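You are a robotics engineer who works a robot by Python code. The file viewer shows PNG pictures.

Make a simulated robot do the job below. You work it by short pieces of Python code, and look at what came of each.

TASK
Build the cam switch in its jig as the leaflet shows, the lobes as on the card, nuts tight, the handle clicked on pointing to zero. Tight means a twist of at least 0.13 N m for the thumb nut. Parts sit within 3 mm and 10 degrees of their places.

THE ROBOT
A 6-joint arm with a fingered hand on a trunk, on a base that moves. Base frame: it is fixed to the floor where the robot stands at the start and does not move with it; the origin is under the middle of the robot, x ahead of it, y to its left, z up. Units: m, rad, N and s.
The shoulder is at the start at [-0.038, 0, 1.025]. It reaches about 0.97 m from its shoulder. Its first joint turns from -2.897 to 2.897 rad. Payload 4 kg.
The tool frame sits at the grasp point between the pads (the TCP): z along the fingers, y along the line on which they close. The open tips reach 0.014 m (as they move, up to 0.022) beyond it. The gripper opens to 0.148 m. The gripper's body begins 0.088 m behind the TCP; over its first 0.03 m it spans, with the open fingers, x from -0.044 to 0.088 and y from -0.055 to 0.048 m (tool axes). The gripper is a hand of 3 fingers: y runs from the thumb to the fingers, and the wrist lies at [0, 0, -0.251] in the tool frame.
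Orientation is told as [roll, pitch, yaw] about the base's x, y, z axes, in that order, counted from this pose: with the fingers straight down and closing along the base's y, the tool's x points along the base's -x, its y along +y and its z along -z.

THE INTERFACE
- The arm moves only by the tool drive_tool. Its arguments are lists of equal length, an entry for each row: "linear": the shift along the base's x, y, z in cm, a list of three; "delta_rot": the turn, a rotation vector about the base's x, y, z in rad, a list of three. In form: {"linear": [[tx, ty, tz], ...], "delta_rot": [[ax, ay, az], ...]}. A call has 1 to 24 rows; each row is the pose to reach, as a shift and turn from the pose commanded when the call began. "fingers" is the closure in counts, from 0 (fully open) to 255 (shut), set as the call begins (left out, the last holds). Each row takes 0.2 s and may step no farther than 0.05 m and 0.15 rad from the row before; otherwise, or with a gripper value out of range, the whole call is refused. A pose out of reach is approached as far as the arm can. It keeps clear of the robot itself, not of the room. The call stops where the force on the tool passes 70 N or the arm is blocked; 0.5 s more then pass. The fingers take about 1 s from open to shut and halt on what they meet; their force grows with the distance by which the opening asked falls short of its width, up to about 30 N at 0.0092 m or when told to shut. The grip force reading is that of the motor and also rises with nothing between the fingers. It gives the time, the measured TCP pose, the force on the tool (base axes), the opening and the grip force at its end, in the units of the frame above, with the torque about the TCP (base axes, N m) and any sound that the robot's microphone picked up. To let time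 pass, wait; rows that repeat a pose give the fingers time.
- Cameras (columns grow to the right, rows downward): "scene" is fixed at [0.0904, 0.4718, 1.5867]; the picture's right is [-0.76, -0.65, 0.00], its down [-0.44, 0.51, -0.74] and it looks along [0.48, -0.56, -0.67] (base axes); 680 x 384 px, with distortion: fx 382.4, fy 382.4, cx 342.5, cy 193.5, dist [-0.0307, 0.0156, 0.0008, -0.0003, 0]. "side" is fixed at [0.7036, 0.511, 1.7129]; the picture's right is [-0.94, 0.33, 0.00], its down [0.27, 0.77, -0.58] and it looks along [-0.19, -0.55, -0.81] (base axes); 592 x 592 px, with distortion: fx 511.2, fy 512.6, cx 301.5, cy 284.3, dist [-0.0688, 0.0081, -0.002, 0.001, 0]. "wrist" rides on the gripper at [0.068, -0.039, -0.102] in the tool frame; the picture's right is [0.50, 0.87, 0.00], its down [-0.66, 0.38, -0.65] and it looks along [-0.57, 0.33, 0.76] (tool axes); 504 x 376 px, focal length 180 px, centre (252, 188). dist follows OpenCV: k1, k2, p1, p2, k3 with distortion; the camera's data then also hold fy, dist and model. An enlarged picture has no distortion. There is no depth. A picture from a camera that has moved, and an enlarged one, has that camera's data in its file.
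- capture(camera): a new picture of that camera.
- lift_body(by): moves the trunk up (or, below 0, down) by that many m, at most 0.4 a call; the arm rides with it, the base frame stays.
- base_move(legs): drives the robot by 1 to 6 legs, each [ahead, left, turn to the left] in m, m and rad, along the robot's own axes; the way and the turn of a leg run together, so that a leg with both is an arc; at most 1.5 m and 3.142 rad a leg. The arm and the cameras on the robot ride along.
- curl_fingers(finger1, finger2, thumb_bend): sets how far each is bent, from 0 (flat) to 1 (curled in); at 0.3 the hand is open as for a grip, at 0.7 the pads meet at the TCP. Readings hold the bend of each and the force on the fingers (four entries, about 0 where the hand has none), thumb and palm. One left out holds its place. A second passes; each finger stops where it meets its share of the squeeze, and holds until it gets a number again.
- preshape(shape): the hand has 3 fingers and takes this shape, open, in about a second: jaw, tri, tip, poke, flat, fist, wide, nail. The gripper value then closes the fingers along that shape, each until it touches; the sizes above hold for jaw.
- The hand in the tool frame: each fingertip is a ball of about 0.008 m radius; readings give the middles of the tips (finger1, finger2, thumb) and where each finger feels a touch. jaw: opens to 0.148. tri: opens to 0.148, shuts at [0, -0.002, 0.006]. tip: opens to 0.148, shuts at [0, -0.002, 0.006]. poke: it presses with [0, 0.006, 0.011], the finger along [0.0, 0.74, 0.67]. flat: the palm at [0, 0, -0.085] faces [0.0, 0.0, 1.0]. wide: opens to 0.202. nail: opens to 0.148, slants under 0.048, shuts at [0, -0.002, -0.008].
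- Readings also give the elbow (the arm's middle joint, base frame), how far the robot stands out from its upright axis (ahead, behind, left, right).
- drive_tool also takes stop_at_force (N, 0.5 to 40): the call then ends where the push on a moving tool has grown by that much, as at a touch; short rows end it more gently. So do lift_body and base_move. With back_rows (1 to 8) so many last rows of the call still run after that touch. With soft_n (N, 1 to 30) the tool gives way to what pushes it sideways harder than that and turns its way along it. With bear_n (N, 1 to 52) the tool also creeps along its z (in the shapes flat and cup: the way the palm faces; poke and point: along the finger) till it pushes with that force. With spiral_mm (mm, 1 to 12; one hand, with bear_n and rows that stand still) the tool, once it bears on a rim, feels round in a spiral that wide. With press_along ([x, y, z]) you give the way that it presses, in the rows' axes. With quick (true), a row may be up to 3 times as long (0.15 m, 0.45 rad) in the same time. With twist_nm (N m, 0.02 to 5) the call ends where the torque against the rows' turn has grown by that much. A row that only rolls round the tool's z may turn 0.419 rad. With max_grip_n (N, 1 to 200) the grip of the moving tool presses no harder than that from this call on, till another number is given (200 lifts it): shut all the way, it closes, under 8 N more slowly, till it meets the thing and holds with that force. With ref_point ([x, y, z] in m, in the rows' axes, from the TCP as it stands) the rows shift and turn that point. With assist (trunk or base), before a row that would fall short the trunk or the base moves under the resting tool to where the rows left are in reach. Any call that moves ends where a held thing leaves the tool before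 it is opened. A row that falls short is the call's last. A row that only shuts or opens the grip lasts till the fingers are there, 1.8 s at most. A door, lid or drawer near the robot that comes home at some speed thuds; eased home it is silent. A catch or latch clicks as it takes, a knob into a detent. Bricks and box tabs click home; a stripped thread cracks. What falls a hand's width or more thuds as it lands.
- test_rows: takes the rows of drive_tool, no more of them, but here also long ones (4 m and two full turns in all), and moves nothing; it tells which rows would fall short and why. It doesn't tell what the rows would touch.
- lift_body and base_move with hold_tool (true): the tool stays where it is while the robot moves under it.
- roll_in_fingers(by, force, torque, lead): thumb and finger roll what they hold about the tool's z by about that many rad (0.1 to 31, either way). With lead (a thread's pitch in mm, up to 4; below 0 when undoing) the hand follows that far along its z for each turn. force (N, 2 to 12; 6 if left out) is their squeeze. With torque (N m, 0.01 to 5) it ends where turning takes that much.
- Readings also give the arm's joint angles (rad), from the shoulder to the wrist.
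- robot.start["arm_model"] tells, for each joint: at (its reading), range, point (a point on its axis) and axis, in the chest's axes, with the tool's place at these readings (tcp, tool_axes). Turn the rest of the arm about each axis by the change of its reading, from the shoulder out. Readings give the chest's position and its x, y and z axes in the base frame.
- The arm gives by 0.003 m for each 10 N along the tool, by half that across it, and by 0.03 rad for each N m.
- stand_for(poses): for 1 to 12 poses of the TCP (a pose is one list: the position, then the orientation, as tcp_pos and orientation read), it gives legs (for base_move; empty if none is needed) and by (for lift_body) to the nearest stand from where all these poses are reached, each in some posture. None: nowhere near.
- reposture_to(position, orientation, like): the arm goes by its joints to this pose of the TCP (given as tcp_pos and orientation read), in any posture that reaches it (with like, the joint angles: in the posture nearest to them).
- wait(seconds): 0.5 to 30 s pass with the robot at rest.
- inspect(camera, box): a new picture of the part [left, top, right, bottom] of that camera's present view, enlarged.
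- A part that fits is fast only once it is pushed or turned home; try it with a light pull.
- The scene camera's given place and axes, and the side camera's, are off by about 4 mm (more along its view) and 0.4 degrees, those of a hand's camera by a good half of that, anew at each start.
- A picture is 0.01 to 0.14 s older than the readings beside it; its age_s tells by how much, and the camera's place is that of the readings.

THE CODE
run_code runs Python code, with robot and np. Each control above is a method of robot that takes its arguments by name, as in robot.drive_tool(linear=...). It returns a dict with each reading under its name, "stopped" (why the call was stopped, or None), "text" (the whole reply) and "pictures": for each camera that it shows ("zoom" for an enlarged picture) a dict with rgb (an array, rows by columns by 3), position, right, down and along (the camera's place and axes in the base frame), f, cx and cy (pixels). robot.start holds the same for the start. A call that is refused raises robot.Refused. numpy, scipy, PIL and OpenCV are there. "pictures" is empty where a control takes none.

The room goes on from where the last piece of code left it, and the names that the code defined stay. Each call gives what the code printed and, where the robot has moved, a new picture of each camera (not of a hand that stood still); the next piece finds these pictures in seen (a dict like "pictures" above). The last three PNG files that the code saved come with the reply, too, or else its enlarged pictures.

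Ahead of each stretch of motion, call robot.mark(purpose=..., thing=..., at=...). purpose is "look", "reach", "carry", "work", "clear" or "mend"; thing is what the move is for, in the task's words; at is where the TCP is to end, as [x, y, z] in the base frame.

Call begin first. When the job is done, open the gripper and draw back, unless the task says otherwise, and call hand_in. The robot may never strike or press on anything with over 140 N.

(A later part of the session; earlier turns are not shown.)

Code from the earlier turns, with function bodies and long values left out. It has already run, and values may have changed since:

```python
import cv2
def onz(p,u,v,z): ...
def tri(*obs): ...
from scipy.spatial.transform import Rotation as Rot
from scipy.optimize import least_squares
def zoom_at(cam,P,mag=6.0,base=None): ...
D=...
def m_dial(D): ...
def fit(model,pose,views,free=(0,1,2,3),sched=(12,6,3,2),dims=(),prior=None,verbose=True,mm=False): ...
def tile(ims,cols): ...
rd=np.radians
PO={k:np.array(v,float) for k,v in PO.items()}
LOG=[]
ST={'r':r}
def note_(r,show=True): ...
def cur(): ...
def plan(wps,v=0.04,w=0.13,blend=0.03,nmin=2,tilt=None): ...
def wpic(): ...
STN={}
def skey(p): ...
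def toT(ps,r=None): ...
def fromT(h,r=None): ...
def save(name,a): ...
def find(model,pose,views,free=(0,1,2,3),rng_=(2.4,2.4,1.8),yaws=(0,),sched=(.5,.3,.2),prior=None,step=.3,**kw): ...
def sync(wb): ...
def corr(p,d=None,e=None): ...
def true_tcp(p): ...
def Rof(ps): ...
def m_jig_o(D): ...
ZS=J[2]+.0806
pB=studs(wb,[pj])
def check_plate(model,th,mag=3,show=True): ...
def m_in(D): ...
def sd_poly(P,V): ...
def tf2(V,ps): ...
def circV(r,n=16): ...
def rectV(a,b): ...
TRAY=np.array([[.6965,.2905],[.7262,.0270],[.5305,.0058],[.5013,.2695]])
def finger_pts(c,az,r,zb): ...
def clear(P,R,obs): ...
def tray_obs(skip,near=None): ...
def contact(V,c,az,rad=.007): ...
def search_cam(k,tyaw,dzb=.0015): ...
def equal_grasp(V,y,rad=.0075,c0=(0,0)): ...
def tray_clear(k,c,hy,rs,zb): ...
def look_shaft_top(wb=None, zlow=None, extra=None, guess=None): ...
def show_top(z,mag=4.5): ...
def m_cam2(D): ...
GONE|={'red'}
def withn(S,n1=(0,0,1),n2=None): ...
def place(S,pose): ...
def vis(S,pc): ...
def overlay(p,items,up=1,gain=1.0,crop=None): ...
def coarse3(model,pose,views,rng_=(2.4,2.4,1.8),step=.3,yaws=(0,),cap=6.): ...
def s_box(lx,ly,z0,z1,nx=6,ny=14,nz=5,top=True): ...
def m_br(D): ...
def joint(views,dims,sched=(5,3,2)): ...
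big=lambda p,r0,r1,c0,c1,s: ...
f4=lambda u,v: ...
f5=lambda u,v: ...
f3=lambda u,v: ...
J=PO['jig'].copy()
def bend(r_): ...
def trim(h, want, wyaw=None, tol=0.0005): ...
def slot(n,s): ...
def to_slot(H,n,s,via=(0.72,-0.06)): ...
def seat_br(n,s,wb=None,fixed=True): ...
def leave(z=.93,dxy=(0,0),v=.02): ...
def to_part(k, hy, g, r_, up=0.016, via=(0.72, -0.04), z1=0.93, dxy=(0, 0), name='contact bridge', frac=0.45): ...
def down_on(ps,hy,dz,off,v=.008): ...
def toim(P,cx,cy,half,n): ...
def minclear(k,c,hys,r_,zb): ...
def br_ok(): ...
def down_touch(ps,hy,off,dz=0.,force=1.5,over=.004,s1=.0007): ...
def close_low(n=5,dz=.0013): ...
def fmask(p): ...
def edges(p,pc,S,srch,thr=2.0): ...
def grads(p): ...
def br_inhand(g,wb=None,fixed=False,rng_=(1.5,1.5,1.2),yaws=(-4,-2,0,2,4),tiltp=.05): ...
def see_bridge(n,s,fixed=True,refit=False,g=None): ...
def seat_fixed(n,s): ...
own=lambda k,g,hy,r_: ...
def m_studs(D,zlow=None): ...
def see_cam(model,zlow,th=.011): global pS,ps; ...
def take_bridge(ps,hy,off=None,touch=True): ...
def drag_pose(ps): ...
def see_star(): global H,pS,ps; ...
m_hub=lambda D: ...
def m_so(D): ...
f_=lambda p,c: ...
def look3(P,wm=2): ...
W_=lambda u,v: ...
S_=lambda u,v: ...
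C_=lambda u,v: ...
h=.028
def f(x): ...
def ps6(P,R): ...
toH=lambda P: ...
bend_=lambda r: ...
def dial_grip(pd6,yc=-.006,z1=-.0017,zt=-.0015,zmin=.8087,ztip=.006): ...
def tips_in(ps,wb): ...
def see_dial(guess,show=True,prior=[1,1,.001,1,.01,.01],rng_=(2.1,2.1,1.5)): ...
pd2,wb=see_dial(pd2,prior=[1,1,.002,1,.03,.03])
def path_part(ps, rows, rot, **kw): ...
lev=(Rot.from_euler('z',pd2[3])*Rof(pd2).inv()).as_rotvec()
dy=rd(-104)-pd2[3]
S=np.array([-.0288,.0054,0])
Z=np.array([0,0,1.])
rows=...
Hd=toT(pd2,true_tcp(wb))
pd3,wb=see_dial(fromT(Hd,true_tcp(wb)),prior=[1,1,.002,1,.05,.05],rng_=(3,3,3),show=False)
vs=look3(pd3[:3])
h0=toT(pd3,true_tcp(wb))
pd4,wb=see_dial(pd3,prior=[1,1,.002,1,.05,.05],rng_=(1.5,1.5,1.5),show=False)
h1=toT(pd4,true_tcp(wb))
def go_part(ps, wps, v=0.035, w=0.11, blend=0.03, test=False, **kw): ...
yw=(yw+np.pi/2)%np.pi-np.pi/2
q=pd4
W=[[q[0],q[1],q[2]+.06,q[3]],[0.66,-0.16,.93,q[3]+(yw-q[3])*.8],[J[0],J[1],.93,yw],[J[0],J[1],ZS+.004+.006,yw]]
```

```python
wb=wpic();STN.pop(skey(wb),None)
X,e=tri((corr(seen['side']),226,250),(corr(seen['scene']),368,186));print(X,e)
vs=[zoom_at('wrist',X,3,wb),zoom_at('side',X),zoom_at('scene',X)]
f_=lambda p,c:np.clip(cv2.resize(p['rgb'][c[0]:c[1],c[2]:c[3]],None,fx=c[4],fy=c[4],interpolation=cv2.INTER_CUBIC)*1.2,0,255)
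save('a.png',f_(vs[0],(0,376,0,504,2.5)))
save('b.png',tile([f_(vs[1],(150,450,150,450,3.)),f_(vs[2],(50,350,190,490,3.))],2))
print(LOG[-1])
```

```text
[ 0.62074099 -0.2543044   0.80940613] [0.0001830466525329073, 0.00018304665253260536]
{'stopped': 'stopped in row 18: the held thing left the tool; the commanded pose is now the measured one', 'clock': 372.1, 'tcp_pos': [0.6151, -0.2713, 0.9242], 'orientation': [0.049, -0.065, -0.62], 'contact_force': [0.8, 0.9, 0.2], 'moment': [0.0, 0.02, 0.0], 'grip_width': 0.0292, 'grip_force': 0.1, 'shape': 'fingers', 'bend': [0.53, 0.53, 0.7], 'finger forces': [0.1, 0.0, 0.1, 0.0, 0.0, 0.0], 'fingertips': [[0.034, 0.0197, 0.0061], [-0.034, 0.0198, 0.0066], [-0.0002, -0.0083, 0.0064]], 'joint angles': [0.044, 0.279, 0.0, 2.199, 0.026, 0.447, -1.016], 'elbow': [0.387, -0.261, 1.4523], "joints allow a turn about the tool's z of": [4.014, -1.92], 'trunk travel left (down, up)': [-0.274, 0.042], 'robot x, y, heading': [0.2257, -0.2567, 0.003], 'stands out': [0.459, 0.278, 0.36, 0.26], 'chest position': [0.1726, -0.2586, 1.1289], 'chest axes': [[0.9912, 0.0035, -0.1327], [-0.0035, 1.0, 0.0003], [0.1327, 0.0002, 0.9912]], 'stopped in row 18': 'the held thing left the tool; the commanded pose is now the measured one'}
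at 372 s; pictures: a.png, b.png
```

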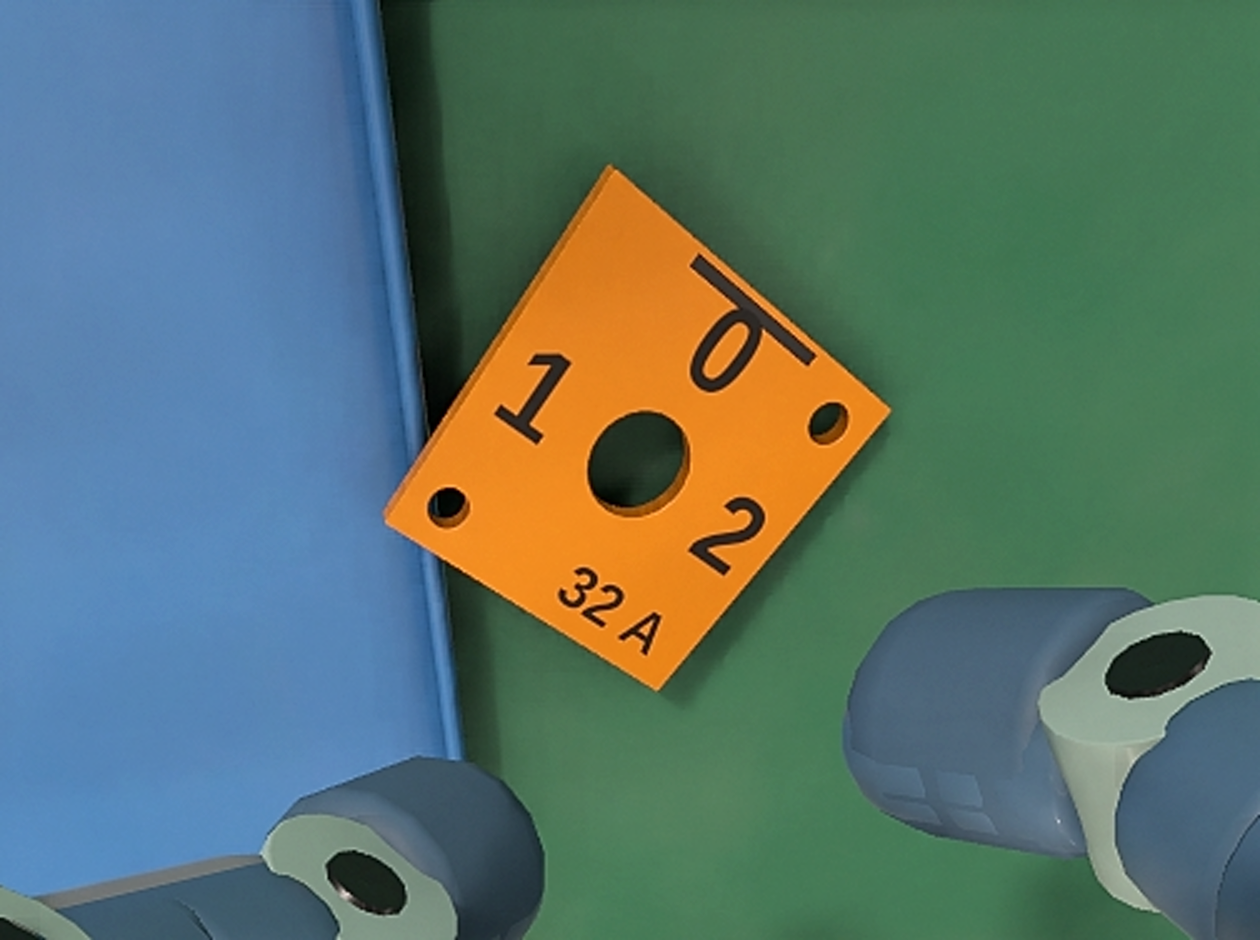

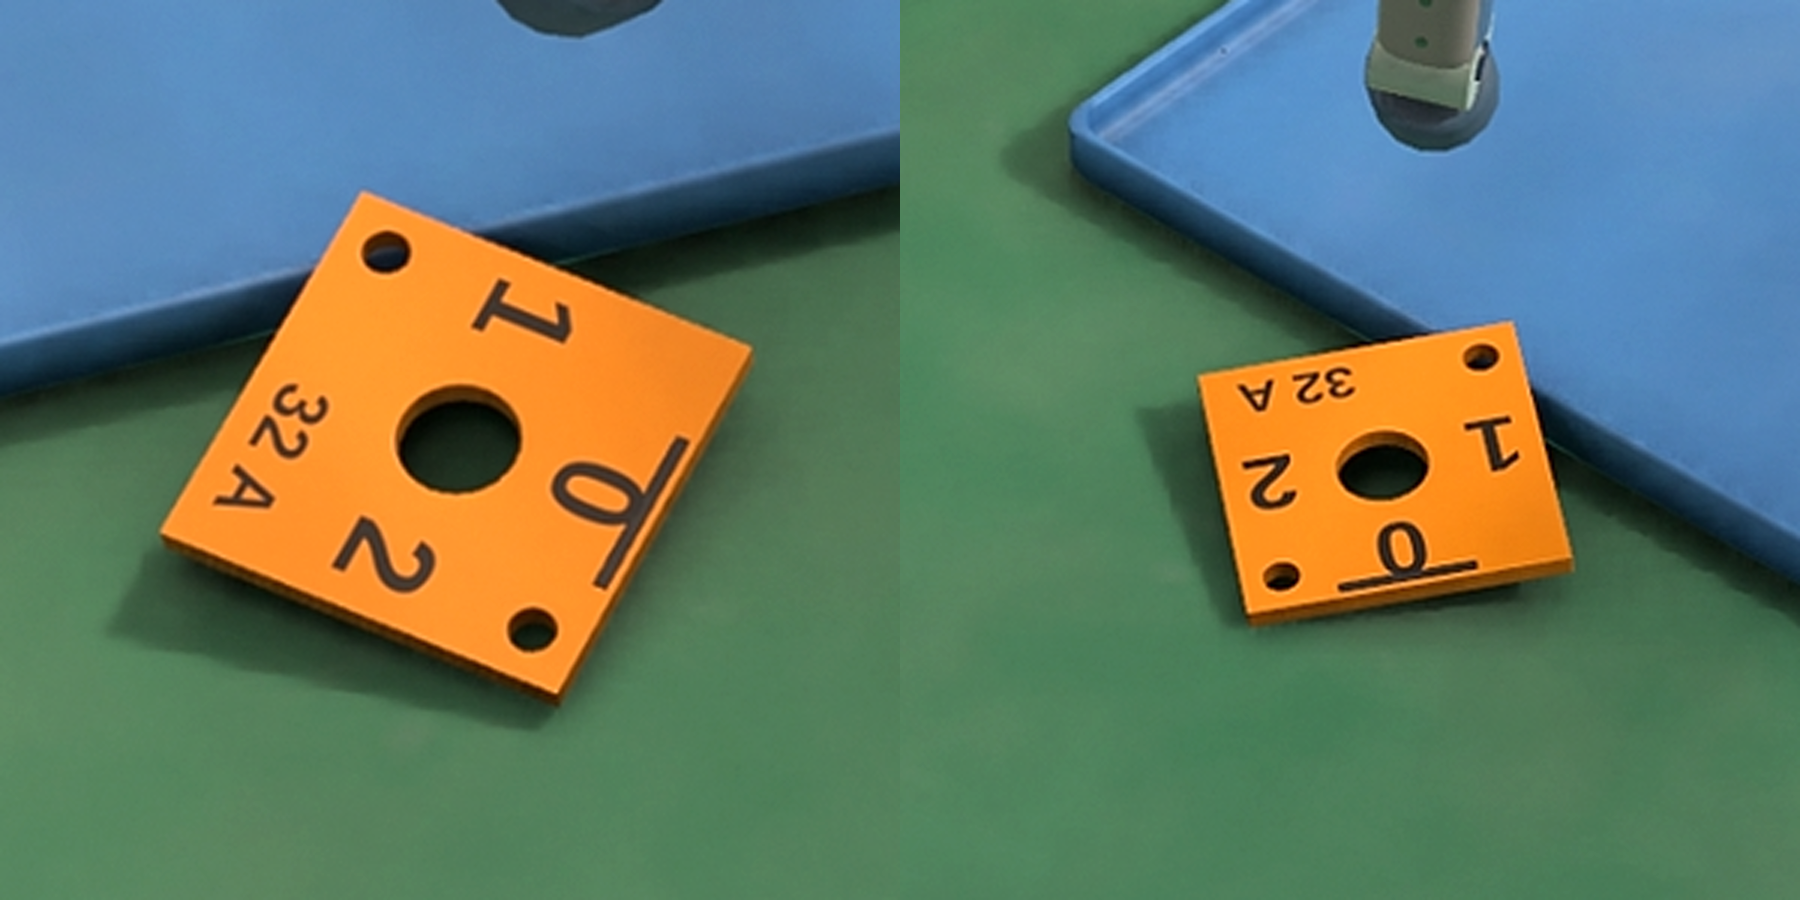

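```python
obs=[([h,h,0],[W_(657,690),S_(161,533),C_(1197,375)]),([-h,h,0],[W_(891,410),S_(560,695),C_(1247,612)]),([-h,-h,0],[W_(614,167),S_(753,348),C_(1573,558)]),([h,-h,0],[W_(387,522),S_(364,191),C_(1512,321)]),([0,0,0],[W_(639,464),S_(458,439),C_(1382,465)])]
s=least_squares(f,np.r_[X,0,0,-.7]);xd=s.x;print(xd[:3],abs(s.fun).max())
pdt=fit(m_dial,ps6(xd[:3],Rot.from_rotvec(xd[3:])),vs,free=range(6),sched=(.8,.6,.4,.3),mm=True)
pdf=fit(m_dial,pdt,vs[1:],free=range(6),sched=(.6,.4,.3),mm=True)
pdw=fit(m_dial,pdt,vs[:1],free=range(6),sched=(.6,.4,.3),mm=True)
Rd=Rof(pdt);n_=Rd.apply([0,0,1]);print('tilt',np.degrees(np.arccos(n_[2])),'normal',n_.round(3),'slope local',Rd.apply([1,0,0])[2],Rd.apply([0,1,0])[2])
for X_ in ([h,h,0],[-h,h,0],[-h,-h,0],[h,-h,0],[0,0,0]): print(X_,'top',(pdt[:3]+Rd.apply(X_)).round(4))
print(TRAY if 'TRAY' in globals() else None)
rim=[onz(*S_(u,v),.8125) for u,v in ((0,345),(310,266),(490,232),(899,130))];print(np.round(rim,4));print((Rd.inv().apply(np.array(rim)-pdt[:3])*1e3).round(1))
save('a.png',tile([overlay(vs[0],[place(m_dial(D),pdt)],1.5,1.2)]+[overlay(p_,[place(m_dial(D),pdt)],2.5,1.2,564) for p_ in vs[1:]],3))
# earlier plate grips
for l in LOG:
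    if l.get('grip_force',0)>7 and .035<l.get('grip_width',0)<.07 and l.get('shape')=='jaw': print(l['clock'],l['grip_width'],l['grip_force'],l['finger forces'][:2],l['finger forces'][4],l['fingertips'],l.get('touch'))
```

```text
[ 0.62004416 -0.25459939  0.81035509] 1.412930013653181
pose [ 0.62   -0.2544  0.8105] yaw [-42.25  -9.94   0.11] n 333 inl 0.82 med 0.42 {}
pose [ 0.6199 -0.2543  0.8106] yaw [-42.25  -9.95   0.19] n 224 inl 1.0 med 0.27 {}
pose [ 0.6203 -0.2547  0.8107] yaw [-42.4   -9.95  -0.  ] n 110 inl 1.0 med 0.19 {}
tilt 9.938326406789958 normal [0.002 0.173 0.985] slope local 0.11458893420212121 -0.12905813364654964
[0.028, 0.028, 0] top [ 0.6595 -0.2526  0.8101]
[-0.028, 0.028, 0] top [ 0.6181 -0.2155  0.8037]
[-0.028, -0.028, 0] top [ 0.5804 -0.2563  0.8109]
[0.028, -0.028, 0] top [ 0.6219 -0.2934  0.8173]
[0, 0, 0] top [ 0.62   -0.2544  0.8105]
[[0.6965 0.2905]
 [0.7262 0.027 ]
 [0.5305 0.0058]
 [0.5013 0.2695]]
[[ 0.6717 -0.2876  0.8125]
 [ 0.6309 -0.2873  0.8125]
 [ 0.6075 -0.2852  0.8125]
 [ 0.5526 -0.2844  0.8125]]
[[ 60.5  10.3  -3.7]
 [ 30.1 -16.9  -3.7]
 [ 11.4 -31.1  -3.4]
 [-29.8 -67.5  -3.4]]
11.8 0.0582 12.2 [9.0, 9.1] 8.4 [[0.0326, 0.0181, 0.0059], [-0.0342, 0.0193, 0.0056], [0.0005, -0.0349, 0.0057]] [[0.0273, 0.0181, 0.0053], [-0.0274, 0.0187, 0.0056], [-0.0004, -0.0299, 0.006]]
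15.7 0.0587 12.6 [12.2, 12.2] 6.6 [[0.0338, 0.0186, 0.0054], [-0.033, 0.0199, 0.0064], [0.0, -0.0335, 0.0053]] [[0.0273, 0.0188, 0.0061], [-0.0293, 0.0198, 0.0057], [-0.0005, -0.0279, 0.0055]]
16.9 0.0588 12.7 [11.7, 11.9] 5.5 [[0.0334, 0.0203, 0.0063], [-0.033, 0.0199, 0.0064], [0.0007, -0.0322, 0.0057]] [[0.0286, 0.0201, 0.0054], [-0.0271, 0.0197, 0.0065], [-0.0001, -0.0274, 0.0044]]
57.2 0.058 12.3 [10.0, 9.8] 9.1 [[0.033, 0.0182, 0.0058], [-0.0333, 0.0178, 0.0056], [-0.0001, -0.0346, 0.0043]] [[0.0283, 0.0178, 0.0059], [-0.0276, 0.0179, 0.0056], [-0.001, -0.0301, 0.0055]]
60.8 0.0574 11.9 [11.9, 12.0] 8.1 [[0.0329, 0.0184, 0.0059], [-0.0331, 0.0187, 0.0061], [0.0008, -0.0336, 0.0051]] [[0.0279, 0.0189, 0.0057], [-0.0276, 0.0189, 0.0064], [0.0006, -0.0285, 0.0045]]
62.5 0.0574 11.8 [11.6, 12.4] 7.7 [[0.0329, 0.0184, 0.0059], [-0.0331, 0.0187, 0.0061], [0.0005, -0.0326, 0.0057]] [[0.0284, 0.0192, 0.0064], [-0.0282, 0.0186, 0.0067], [0.0003, -0.0281, 0.0054]]
67.5 0.0578 11.7 [13.1, 13.0] 6.2 [[0.0331, 0.0207, 0.0055], [-0.0335, 0.0206, 0.0061], [0.0005, -0.0326, 0.0057]] [[0.0272, 0.0194, 0.0062], [-0.0275, 0.02, 0.0058], [0.0002, -0.0276, 0.0054]]
151.5 0.0449 11.4 [9.8, 9.1] 8.8 [[0.0338, 0.0193, 0.0044], [-0.033, 0.0181, 0.0047], [-0.0005, -0.0196, 0.0058]] [[0.0289, 0.0185, 0.0046], [-0.0264, 0.0168, 0.0048], [0.0005, -0.0138, 0.005]]
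154.9 0.0447 11.8 [11.7, 11.6] 6.5 [[0.0339, 0.0204, 0.0043], [-0.0324, 0.0188, 0.0044], [0.0004, -0.0177, 0.0037]] [[0.0289, 0.0198, 0.0041], [-0.0277, 0.0196, 0.0046], [0.0005, -0.0128, 0.005]]
156.6 0.0437 11.9 [12.0, 12.0] 5.2 [[0.0347, 0.0203, 0.0062], [-0.0324, 0.0188, 0.0044], [-0.0009, -0.0186, 0.0051]] [[0.0292, 0.0196, 0.0055], [-0.0268, 0.0189, 0.0041], [-0.0002, -0.0135, 0.0051]]
161.3 0.0437 11.5 [12.3, 12.5] 3.7 [[0.0337, 0.0197, 0.0056], [-0.0324, 0.0188, 0.0044], [-0.0009, -0.0186, 0.0051]] [[0.0292, 0.0198, 0.005], [-0.0263, 0.0184, 0.0043], [0.0007, -0.0129, 0.0045]]
230.8 0.0426 12.1 [7.7, 7.8] 7.4 [[0.0327, 0.0179, 0.006], [-0.0343, 0.0198, 0.0062], [-0.001, -0.0184, 0.0047]] [[0.0283, 0.0179, 0.006], [-0.0281, 0.0189, 0.0061], [0.0003, -0.0115, 0.0048]]
233.8 0.0426 12.2 [11.8, 11.7] 6.6 [[0.0329, 0.0181, 0.0052], [-0.0334, 0.0183, 0.0055], [-0.0001, -0.0173, 0.004]] [[0.0281, 0.0188, 0.0062], [-0.0271, 0.0195, 0.0057], [0.0008, -0.0114, 0.0052]]
235.7 0.0433 11.7 [12.4, 12.3] 4.7 [[0.0329, 0.0181, 0.0052], [-0.0344, 0.019, 0.0065], [-0.0001, -0.0173, 0.004]] [[0.0282, 0.0188, 0.0064], [-0.0274, 0.019, 0.0061], [0.0004, -0.0115, 0.0057]]
237.9 0.0423 12.3 [12.5, 12.4] 3.4 [[0.0329, 0.0181, 0.0052], [-0.0324, 0.0195, 0.0059], [0.0002, -0.0171, 0.0055]] [[0.0285, 0.0196, 0.0062], [-0.0279, 0.0195, 0.0043], [-0.0007, -0.0109, 0.0048]]
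241.2 0.0422 11.6 [12.7, 13.2] 2.8 [[0.0333, 0.0188, 0.0053], [-0.0329, 0.0184, 0.0051], [0.0002, -0.0171, 0.0055]] [[0.0281, 0.0194, 0.0046], [-0.0282, 0.0191, 0.0051], [0.0, -0.011, 0.0048]]
307.4 0.0492 10.6 [8.8, 8.8] 7.2 [[0.0323, 0.0182, 0.0049], [-0.0338, 0.0178, 0.0045], [0.0005, -0.0227, 0.0045]] [[0.0281, 0.0176, 0.0053], [-0.028, 0.0189, 0.0046], [-0.0005, -0.0175, 0.0052]]
311.1 0.0474 11.0 [11.1, 11.3] 3.4 [[0.0333, 0.0191, 0.0048], [-0.033, 0.0195, 0.0049], [-0.0001, -0.0222, 0.0047]] [[0.0284, 0.0188, 0.0053], [-0.028, 0.0193, 0.0045], [0.0001, -0.0165, 0.0043]]
312.6 0.0474 10.6 [11.8, 11.6] 2.4 [[0.0333, 0.0191, 0.0048], [-0.0341, 0.0207, 0.0052], [-0.0001, -0.0222, 0.0047]] [[0.0266, 0.0188, 0.0061], [-0.0296, 0.0195, 0.005], [0.0, -0.0155, 0.0052]]
316.4 0.0387 10.8 [8.6, 10.4] 7.9 [[0.0292, 0.0123, 0.0045], [-0.0301, 0.0133, 0.0059], [0.0003, -0.0141, 0.0028]] [[0.027, 0.015, 0.0125], [-0.0288, 0.0149, 0.0133], [-0.0002, -0.0151, 0.0103]]
at 372 s; pictures: a.png
```

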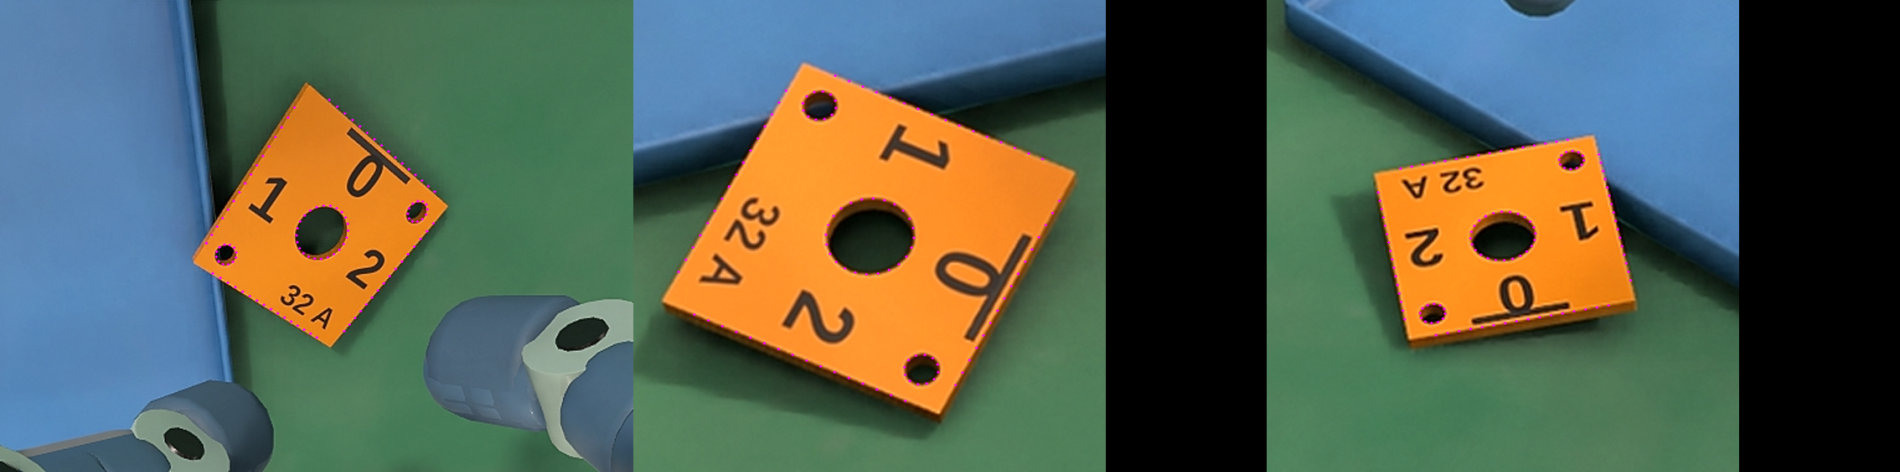

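```python
PO['dial']=pdt[:4].copy()
def pose_rows(P,R,n=None,v=.02,w=.12,ease=True):
    p,o=cur();Rt=Rot.from_euler('xyz',o);rv=(R*Rt.inv()).as_rotvec();d=np.array(P)-p
    n=n or max(2,int(np.ceil(max(np.linalg.norm(d)/v,np.linalg.norm(rv)/w)))+2)
    k=np.arange(n)+.5;vel=np.minimum(1,np.minimum(k,n-k)/2.) if ease else np.ones(n);u=np.cumsum(vel)/vel.sum()
    return [(d*a*100).tolist() for a in u],[(rv*a).tolist() for a in u]
def move_to(P,R,n=None,v=.02,w=.12,**kw):
    L,Rr=pose_rows(P,R,n,v,w);y=ps6(np.zeros(3),R)[3];ST['yaw']=y+2*np.pi*round((ST['yaw']-y)/(2*np.pi))
    return note_(robot.drive_tool(linear=L,delta_rot=Rr,**kw))
hy=pdt[3]+rd(45);Rc=Rot.from_euler('z',hy)*Rot.from_euler('x',rd(-5))
mid=np.r_[pdt[:2]+Rot.from_euler('z',hy).apply([0,.0247+.005,0])[:2],.8095]
Pc=mid-Rc.apply([0,.0145,-.006]);print(Pc,np.degrees(hy))
robot.mark(purpose='mend',thing='dial plate',at=[float(x) for x in Pc])
r=move_to(Pc+[0,0,.028],Rc,v=.02,w=.13,max_grip_n=200)
r=note_(robot.curl_fingers(finger1=bend_(.029),finger2=bend_(.029),thumb_bend=bend_(.068)))
pdw,wb=see_dial(pdt)
```

```text
[ 0.61922465 -0.23865511  0.81674093] 2.7476655570624207
t 374.1 tcp [0.6174, -0.2394, 0.8446] rpy [-4.87  0.11  3.09] F [0.1, -0.1, -0.1] M [0.01, 0.01, 0.0] w 0.0292 gf 0.0 ff [0.1, 0.0, 0.0, 0.0, 0.0, 0.0] 
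  tips [[0.034, 0.0197, 0.0061], [-0.034, 0.0198, 0.0066], [-0.0002, -0.0083, 0.0064]] q [-0.087, 0.508, 0.0, 2.124, -0.262, 0.393, -1.292] STOP: None
  >> joints allow a turn about the tool's z of: [4.189, -1.745]
t 375.2 tcp [0.6174, -0.2393, 0.8449] rpy [-4.98  0.06  2.98] F [0.3, 0.4, 0.0] M [-0.01, 0.01, 0.0] w 0.0716 gf 0.1 ff [0.1, 0.0, 0.1, 0.1, 0.0, 0.0] 
  tips [[0.0259, 0.0154, 0.0064], [-0.0257, 0.0148, 0.0061], [0.0002, -0.0681, 0.0073]] q [-0.087, 0.508, 0.0, 2.126, -0.262, 0.393, -1.29] STOP: None
  >> mean force: [0.17, -0.02, 0.24]
pose [ 0.6203 -0.2553  0.8106] yaw [-42.29  -9.93  -0.22] n 118 inl 0.95 med 0.19 {}
tips in dial frame [[-36.0, -2.9, 31.4], [0.8, 33.3, 32.0], [41.2, -43.1, 23.6]] z [0.8376 0.838  0.8441]
at 375 s; pictures: scene, wrist, side, a.png
```

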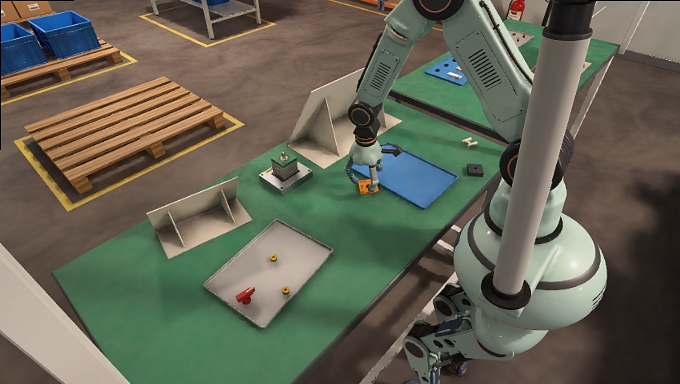

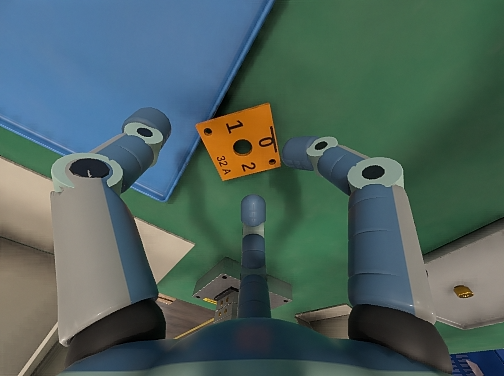

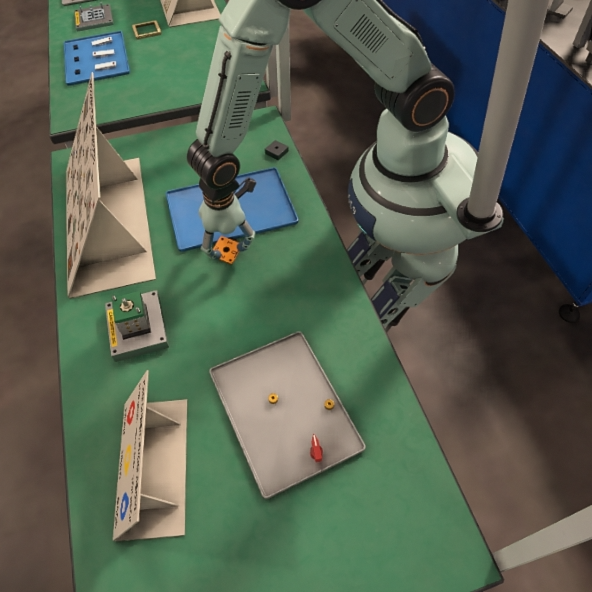

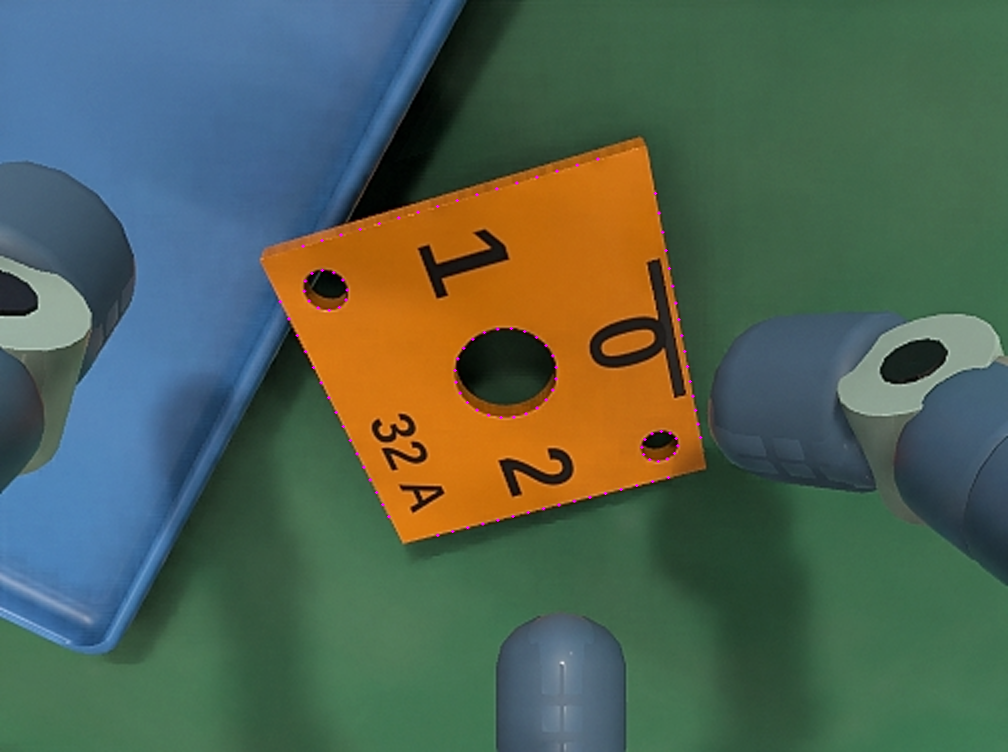

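```python
zs=[.005,.012,.018,.022,.025,.0265,.0273,.028,.0287,.0294,.030]
r=note_(robot.drive_tool(linear=[[.15*min(1,(i+1)/2),.03*min(1,(i+1)/2),-z*100] for i,z in enumerate(zs)],delta_rot=[[0,0,0]]*len(zs),stop_at_force=1.5))
pdw,wb=see_dial(pdw)
```

```text
t 378.2 tcp [0.6201, -0.239, 0.8171] rpy [-4.98  0.06  2.98] F [-0.6, -0.4, 0.5] M [0.03, 0.0, 0.0] w 0.0732 gf 0.1 ff [0.0, 0.2, 0.1, 0.0, 0.0, 0.1] 
  tips [[0.0259, 0.0154, 0.0064], [-0.0268, 0.0165, 0.0056], [-0.0004, -0.0693, 0.0055]] q [-0.089, 0.581, 0.0, 2.108, -0.304, 0.337, -1.243] STOP: stopped in row 11: the force on the tool changed by as much as was asked; the commanded pose now lies on the row's line, as far along as the tool got
  >> joints allow a turn about the tool's z of: [4.189, -1.745] | stopped in row 11: the force on the tool changed by as much as was asked; the commanded pose now lies on the row's line, as far along as the tool got
pose [ 0.6211 -0.2554  0.8102] yaw [-42.34  -9.69  -0.1 ] n 118 inl 0.95 med 0.22 {}
tips in dial frame [[-38.6, 2.7, 3.5], [-2.2, 40.8, 4.8], [39.9, -38.1, -2.4]] z [0.8089 0.8096 0.8171]
at 378 s; pictures: scene, wrist, side, a.png
```

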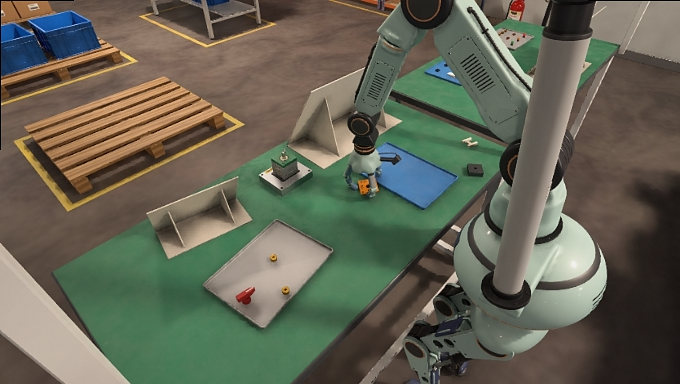

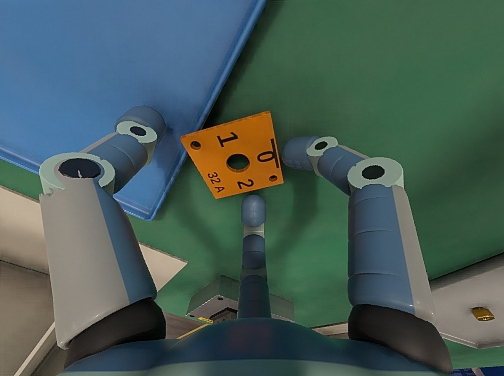

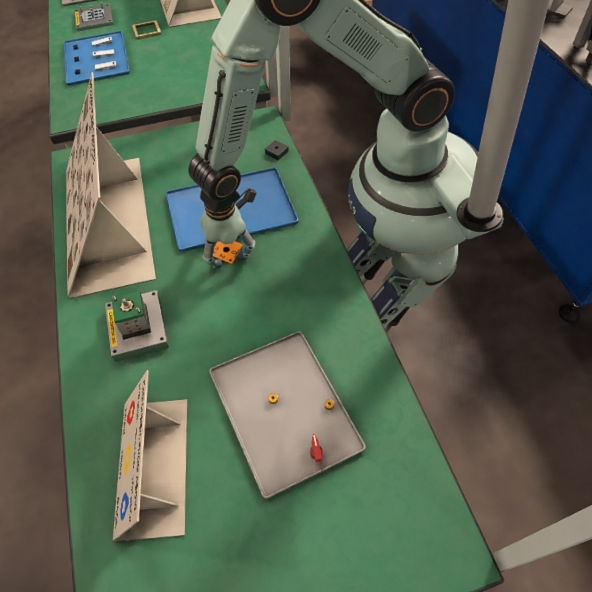

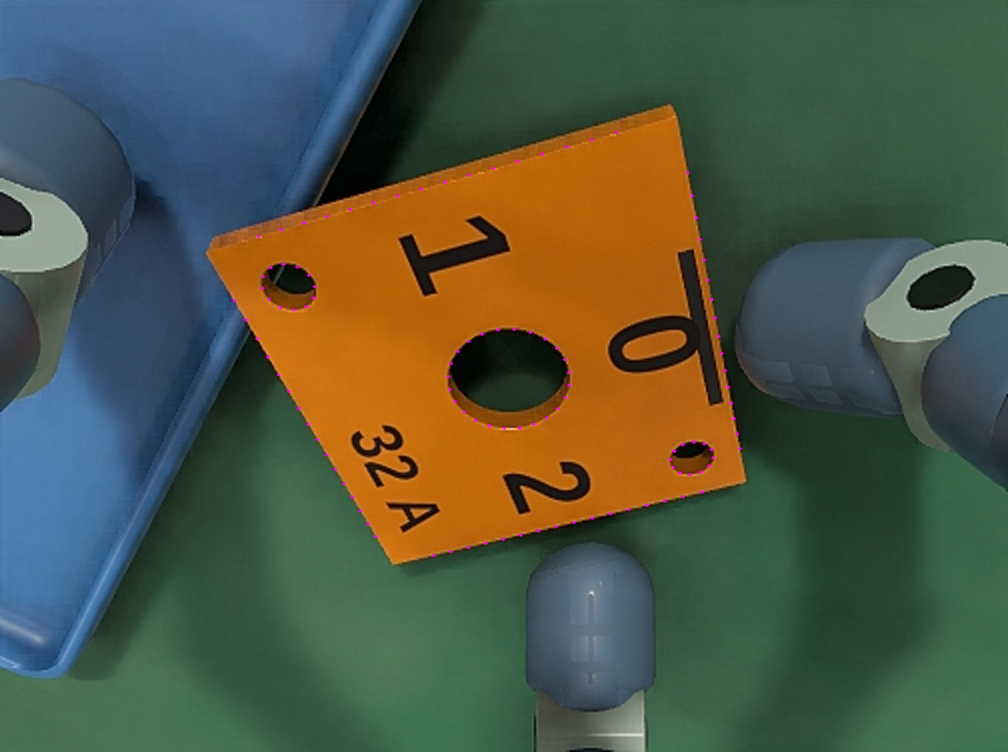

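```python
rows=[([-.0012,-.004,.0003],0,0),([-.0015,-.0075,.0003],0,0)]+[([-.0015,-.0075-.0135*u,.0003],0,u) for u in np.arange(1,8)/7]
c0=pdw.copy();c0[1]+=.008
r=path_part(c0,rows,(np.zeros(3),rd(7)),stop_at_force=4)
g_=pdw.copy();g_[:3]+=[0,-.013,.0015];g_[3]+=rd(7);g_[4]=rd(-12.3)
def refit_dial(g_,rng_=(5,5,2),yaws=(-9,-6,-3,0,3,6),step=.5):
    wb=wpic();vs=[zoom_at('wrist',g_[:3],2.6,wb),zoom_at('side',g_[:3]),zoom_at('scene',g_[:3])]
    q=find(m_dial,g_,vs[:1],free=range(6),rng_=rng_,yaws=yaws,step=step,sched=(1.5,1,.6,.4,.3))
    qf=fit(m_dial,q,vs[1:],free=range(6),sched=(1,.6,.4,.3),mm=True)
    L,B=tips_in(q,wb);print('tips in dial frame',L.round(1).tolist(),'z',B[:,2].round(4));sync(wb)
    save('a.png',tile([overlay(vs[0],[place(m_dial(D),q)],1.5,1.2)]+[overlay(p_,[place(m_dial(D),qf)],2.5,1.2,564) for p_ in vs[1:]],3))
    return q,qf,wb,vs
pdw,pdf,wb,vs=refit_dial(g_)
```

```text
t 380.5 tcp [0.617, -0.2602, 0.8182] rpy [-4.81  0.06 10.14] F [0.2, 0.1, -0.2] M [0.01, -0.02, 0.0] w 0.0732 gf 0.1 ff [0.1, 0.0, 0.1, 0.1, 0.1, 0.1] 
  tips [[0.0259, 0.0154, 0.0064], [-0.0255, 0.0146, 0.0064], [-0.0004, -0.0693, 0.0055]] q [-0.038, 0.574, 0.0, 2.129, -0.297, 0.307, -1.424] STOP: None
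  >> joints allow a turn about the tool's z of: [4.363, -1.571]
pose [ 0.6197 -0.2702  0.8122] yaw [-36.72 -13.01   0.24] n 112 inl 0.96 med 0.59 {}
pose [ 0.6199 -0.2702  0.8129] yaw [-36.64 -12.92   0.19] n 173 inl 0.87 med 0.36 {}
tips in dial frame [[-36.9, -2.1, 1.4], [-1.0, 34.7, 3.4], [42.5, -40.4, -8.4]] z [0.8091 0.8091 0.817 ]
at 380 s; pictures: scene, wrist, side, a.png
```

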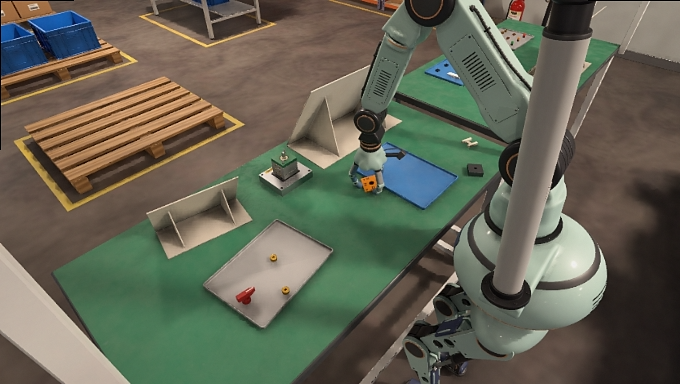

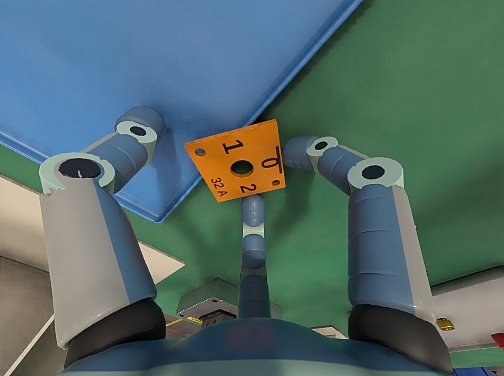

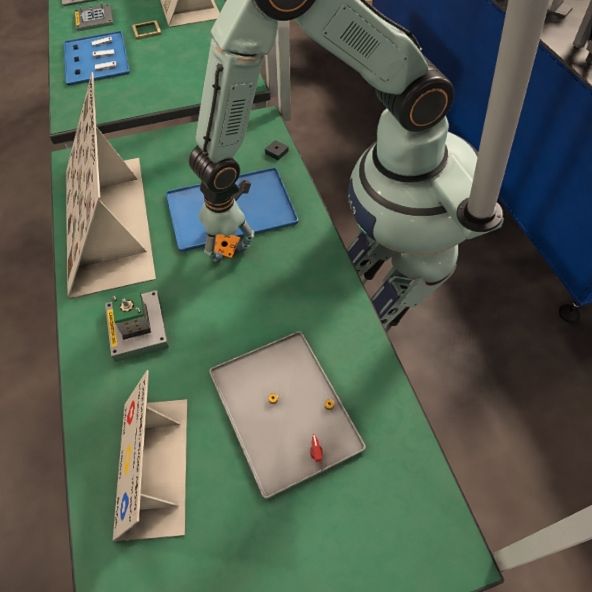

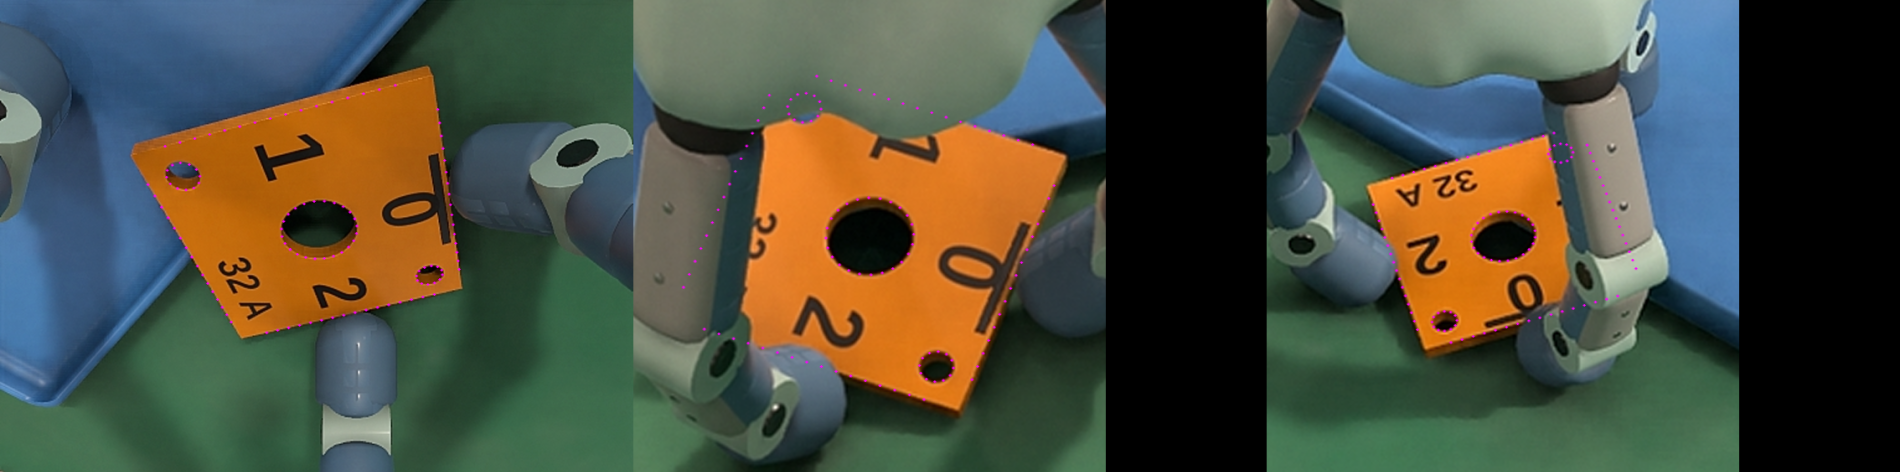

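```python
rows=[([0,-.0082*u,0],0,u) for u in np.arange(1,7)/6]
r=path_part(pdw,rows,(np.zeros(3),rd(7)),stop_at_force=4)
g_=pdw.copy();g_[:3]+=[0,-.008,.0018];g_[3]+=rd(6);g_[4]=rd(-15.5)
pdw,pdf,wb,vs=refit_dial(g_,rng_=(3,3,2))
Rd=Rof(pdf)
for X_ in ([h,h,0],[-h,h,0],[-h,-h,0],[h,-h,0],[-h,-.005,0],[h,-.005,0],[0,-h,0]): print(X_,'top',(pdf[:3]+Rd.apply(X_)).round(4))
```

```text
t 382.1 tcp [0.6183, -0.2677, 0.8175] rpy [-4.76  0.11 17.02] F [0.0, -0.2, -0.3] M [0.03, -0.03, -0.02] w 0.0733 gf 0.2 ff [0.0, 0.0, 0.0, 0.1, 0.0, 0.1] 
  tips [[0.0259, 0.0154, 0.0064], [-0.0255, 0.0146, 0.0064], [-0.0004, -0.0693, 0.0055]] q [-0.016, 0.569, 0.0, 2.142, -0.295, 0.288, -1.566] STOP: None
  >> joints allow a turn about the tool's z of: [4.538, -1.396]
pose [ 0.6207 -0.2778  0.8137] yaw [-30.46 -15.74   0.27] n 112 inl 0.92 med 0.56 {}
pose [ 0.6201 -0.2782  0.8144] yaw [-30.42 -15.49   0.27] n 177 inl 0.84 med 0.4 {}
tips in dial frame [[-36.9, -2.5, -0.2], [-1.2, 34.3, 3.9], [42.7, -39.7, -12.1]] z [0.8092 0.8092 0.8171]
[0.028, 0.028, 0] top [ 0.6584 -0.2686  0.8116]
[-0.028, 0.028, 0] top [ 0.6101 -0.2413  0.8042]
[-0.028, -0.028, 0] top [ 0.5817 -0.2878  0.8172]
[0.028, -0.028, 0] top [ 0.6301 -0.3151  0.8246]
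[-0.028, -0.005, 0] top [ 0.5934 -0.2687  0.8119]
[0.028, -0.005, 0] top [ 0.6417 -0.296   0.8192]
[0, -0.028, 0] top [ 0.6059 -0.3015  0.8209]
at 382 s; pictures: scene, wrist, side, a.png
```

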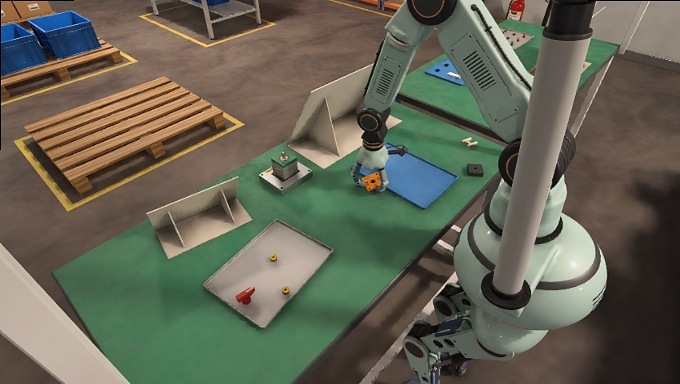

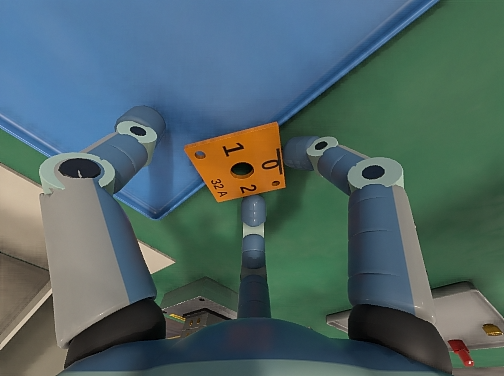

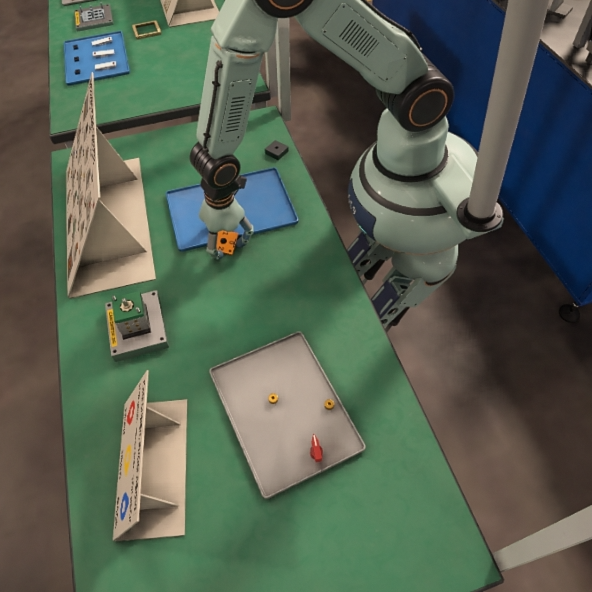

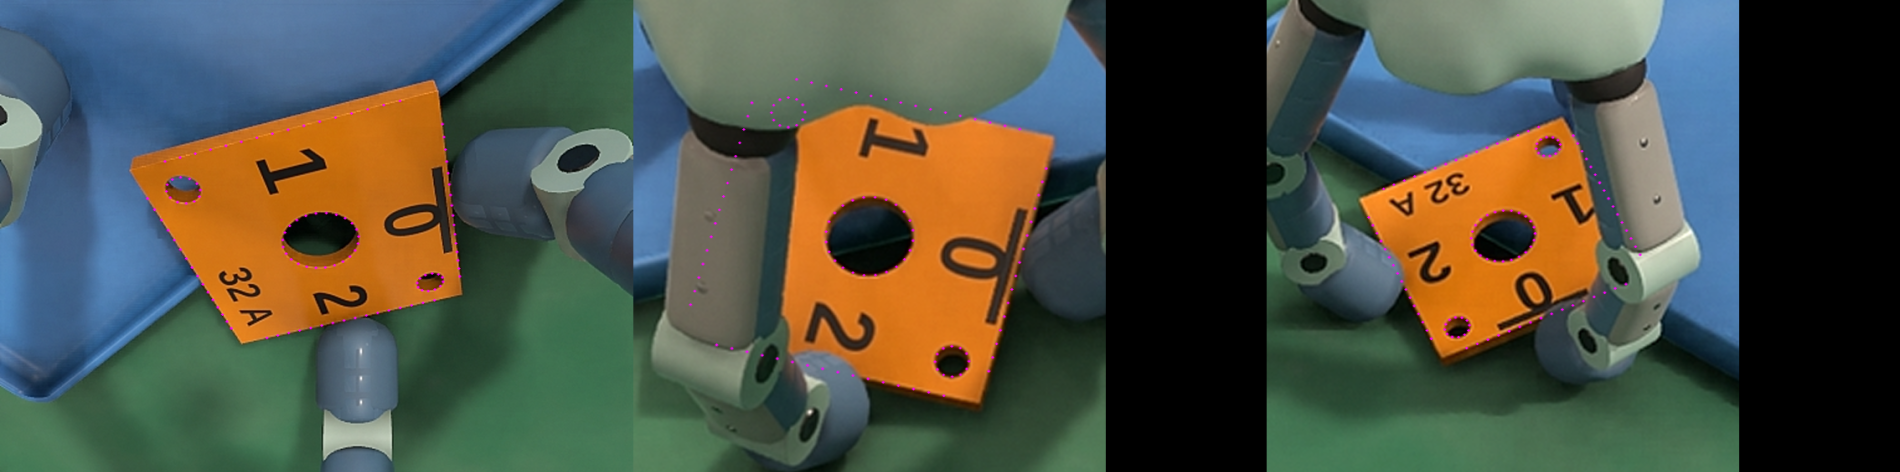

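```python
def dial_grip2(pd6,yc=-.0075,z=-.0018):
    R=Rof(pd6);return pd6[:3]+R.apply([0,yc-.0203,z+.006]),R
Pg,Rg=dial_grip2(pdw);nrm=Rg.apply([0,0,1]);Ph=Pg+nrm*.018;print(Pg,Ph)
p,o=cur();Rt=Rot.from_euler('xyz',o);rv=(Rg*Rt.inv()).as_rotvec();print(np.degrees(np.linalg.norm(rv)))
A=np.array([0,.003,.001]);B=np.array([0,.004,.024]);E=Ph-p
pts=[(A*.6,0),(A+[0,.001,.004],0),(B*.55+A*.45,.01),(B*.9+A*.1,.07),(B*.85+E*.15+[0,0,.003],.2),(B*.65+E*.35+[0,0,.005],.35),(B*.45+E*.55+[0,0,.005],.5),(B*.28+E*.72+[0,0,.004],.65),(B*.13+E*.87+[0,0,.003],.8),(B*.04+E*.96+[0,0,.001],.93),(E,1)]
L=[(d*100).tolist() for d,u in pts];Rr=[(rv*u).tolist() for d,u in pts]
T=np.array(ST['r']['fingertips'])*[-1,1,-1]
for d,u in pts: print((Rof(pdw).inv().apply(p+d+(Rot.from_rotvec(rv*u)*Rt).apply(T)-pdw[:3])*1e3).round(0).tolist())
print(robot.test_rows(linear=L,delta_rot=Rr)['text'])
```

```text
[ 0.60661257 -0.29967246  0.82430011] [ 0.60669749 -0.29478929  0.84162487]
48.54691799350134
[[-38.0, -1.0, 1.0], [-2.0, 36.0, 5.0], [42.0, -38.0, -11.0]]
[[-38.0, -0.0, 6.0], [-3.0, 36.0, 10.0], [42.0, -38.0, -6.0]]
[[-37.0, -3.0, 14.0], [-1.0, 34.0, 18.0], [43.0, -40.0, 2.0]]
[[-36.0, -3.0, 22.0], [1.0, 32.0, 25.0], [41.0, -45.0, 10.0]]
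[[-35.0, -5.0, 26.0], [6.0, 25.0, 29.0], [37.0, -56.0, 16.0]]
[[-34.0, -8.0, 26.0], [11.0, 17.0, 28.0], [32.0, -67.0, 18.0]]
[[-32.0, -11.0, 25.0], [15.0, 9.0, 26.0], [26.0, -78.0, 18.0]]
[[-30.0, -12.0, 23.0], [19.0, 1.0, 23.0], [19.0, -86.0, 18.0]]
[[-29.0, -13.0, 20.0], [22.0, -6.0, 20.0], [11.0, -93.0, 18.0]]
[[-27.0, -13.0, 17.0], [24.0, -11.0, 17.0], [4.0, -96.0, 17.0]]
[[-26.0, -12.0, 16.0], [26.0, -13.0, 16.0], [0.0, -97.0, 17.0]]
every row is in reach
fingertips at the last pose, as now bent (base frame): [[0.592, -0.272, 0.829], [0.636, -0.298, 0.836], [0.571, -0.354, 0.852]]
at 382 s; pictures: scene, wrist, side
```

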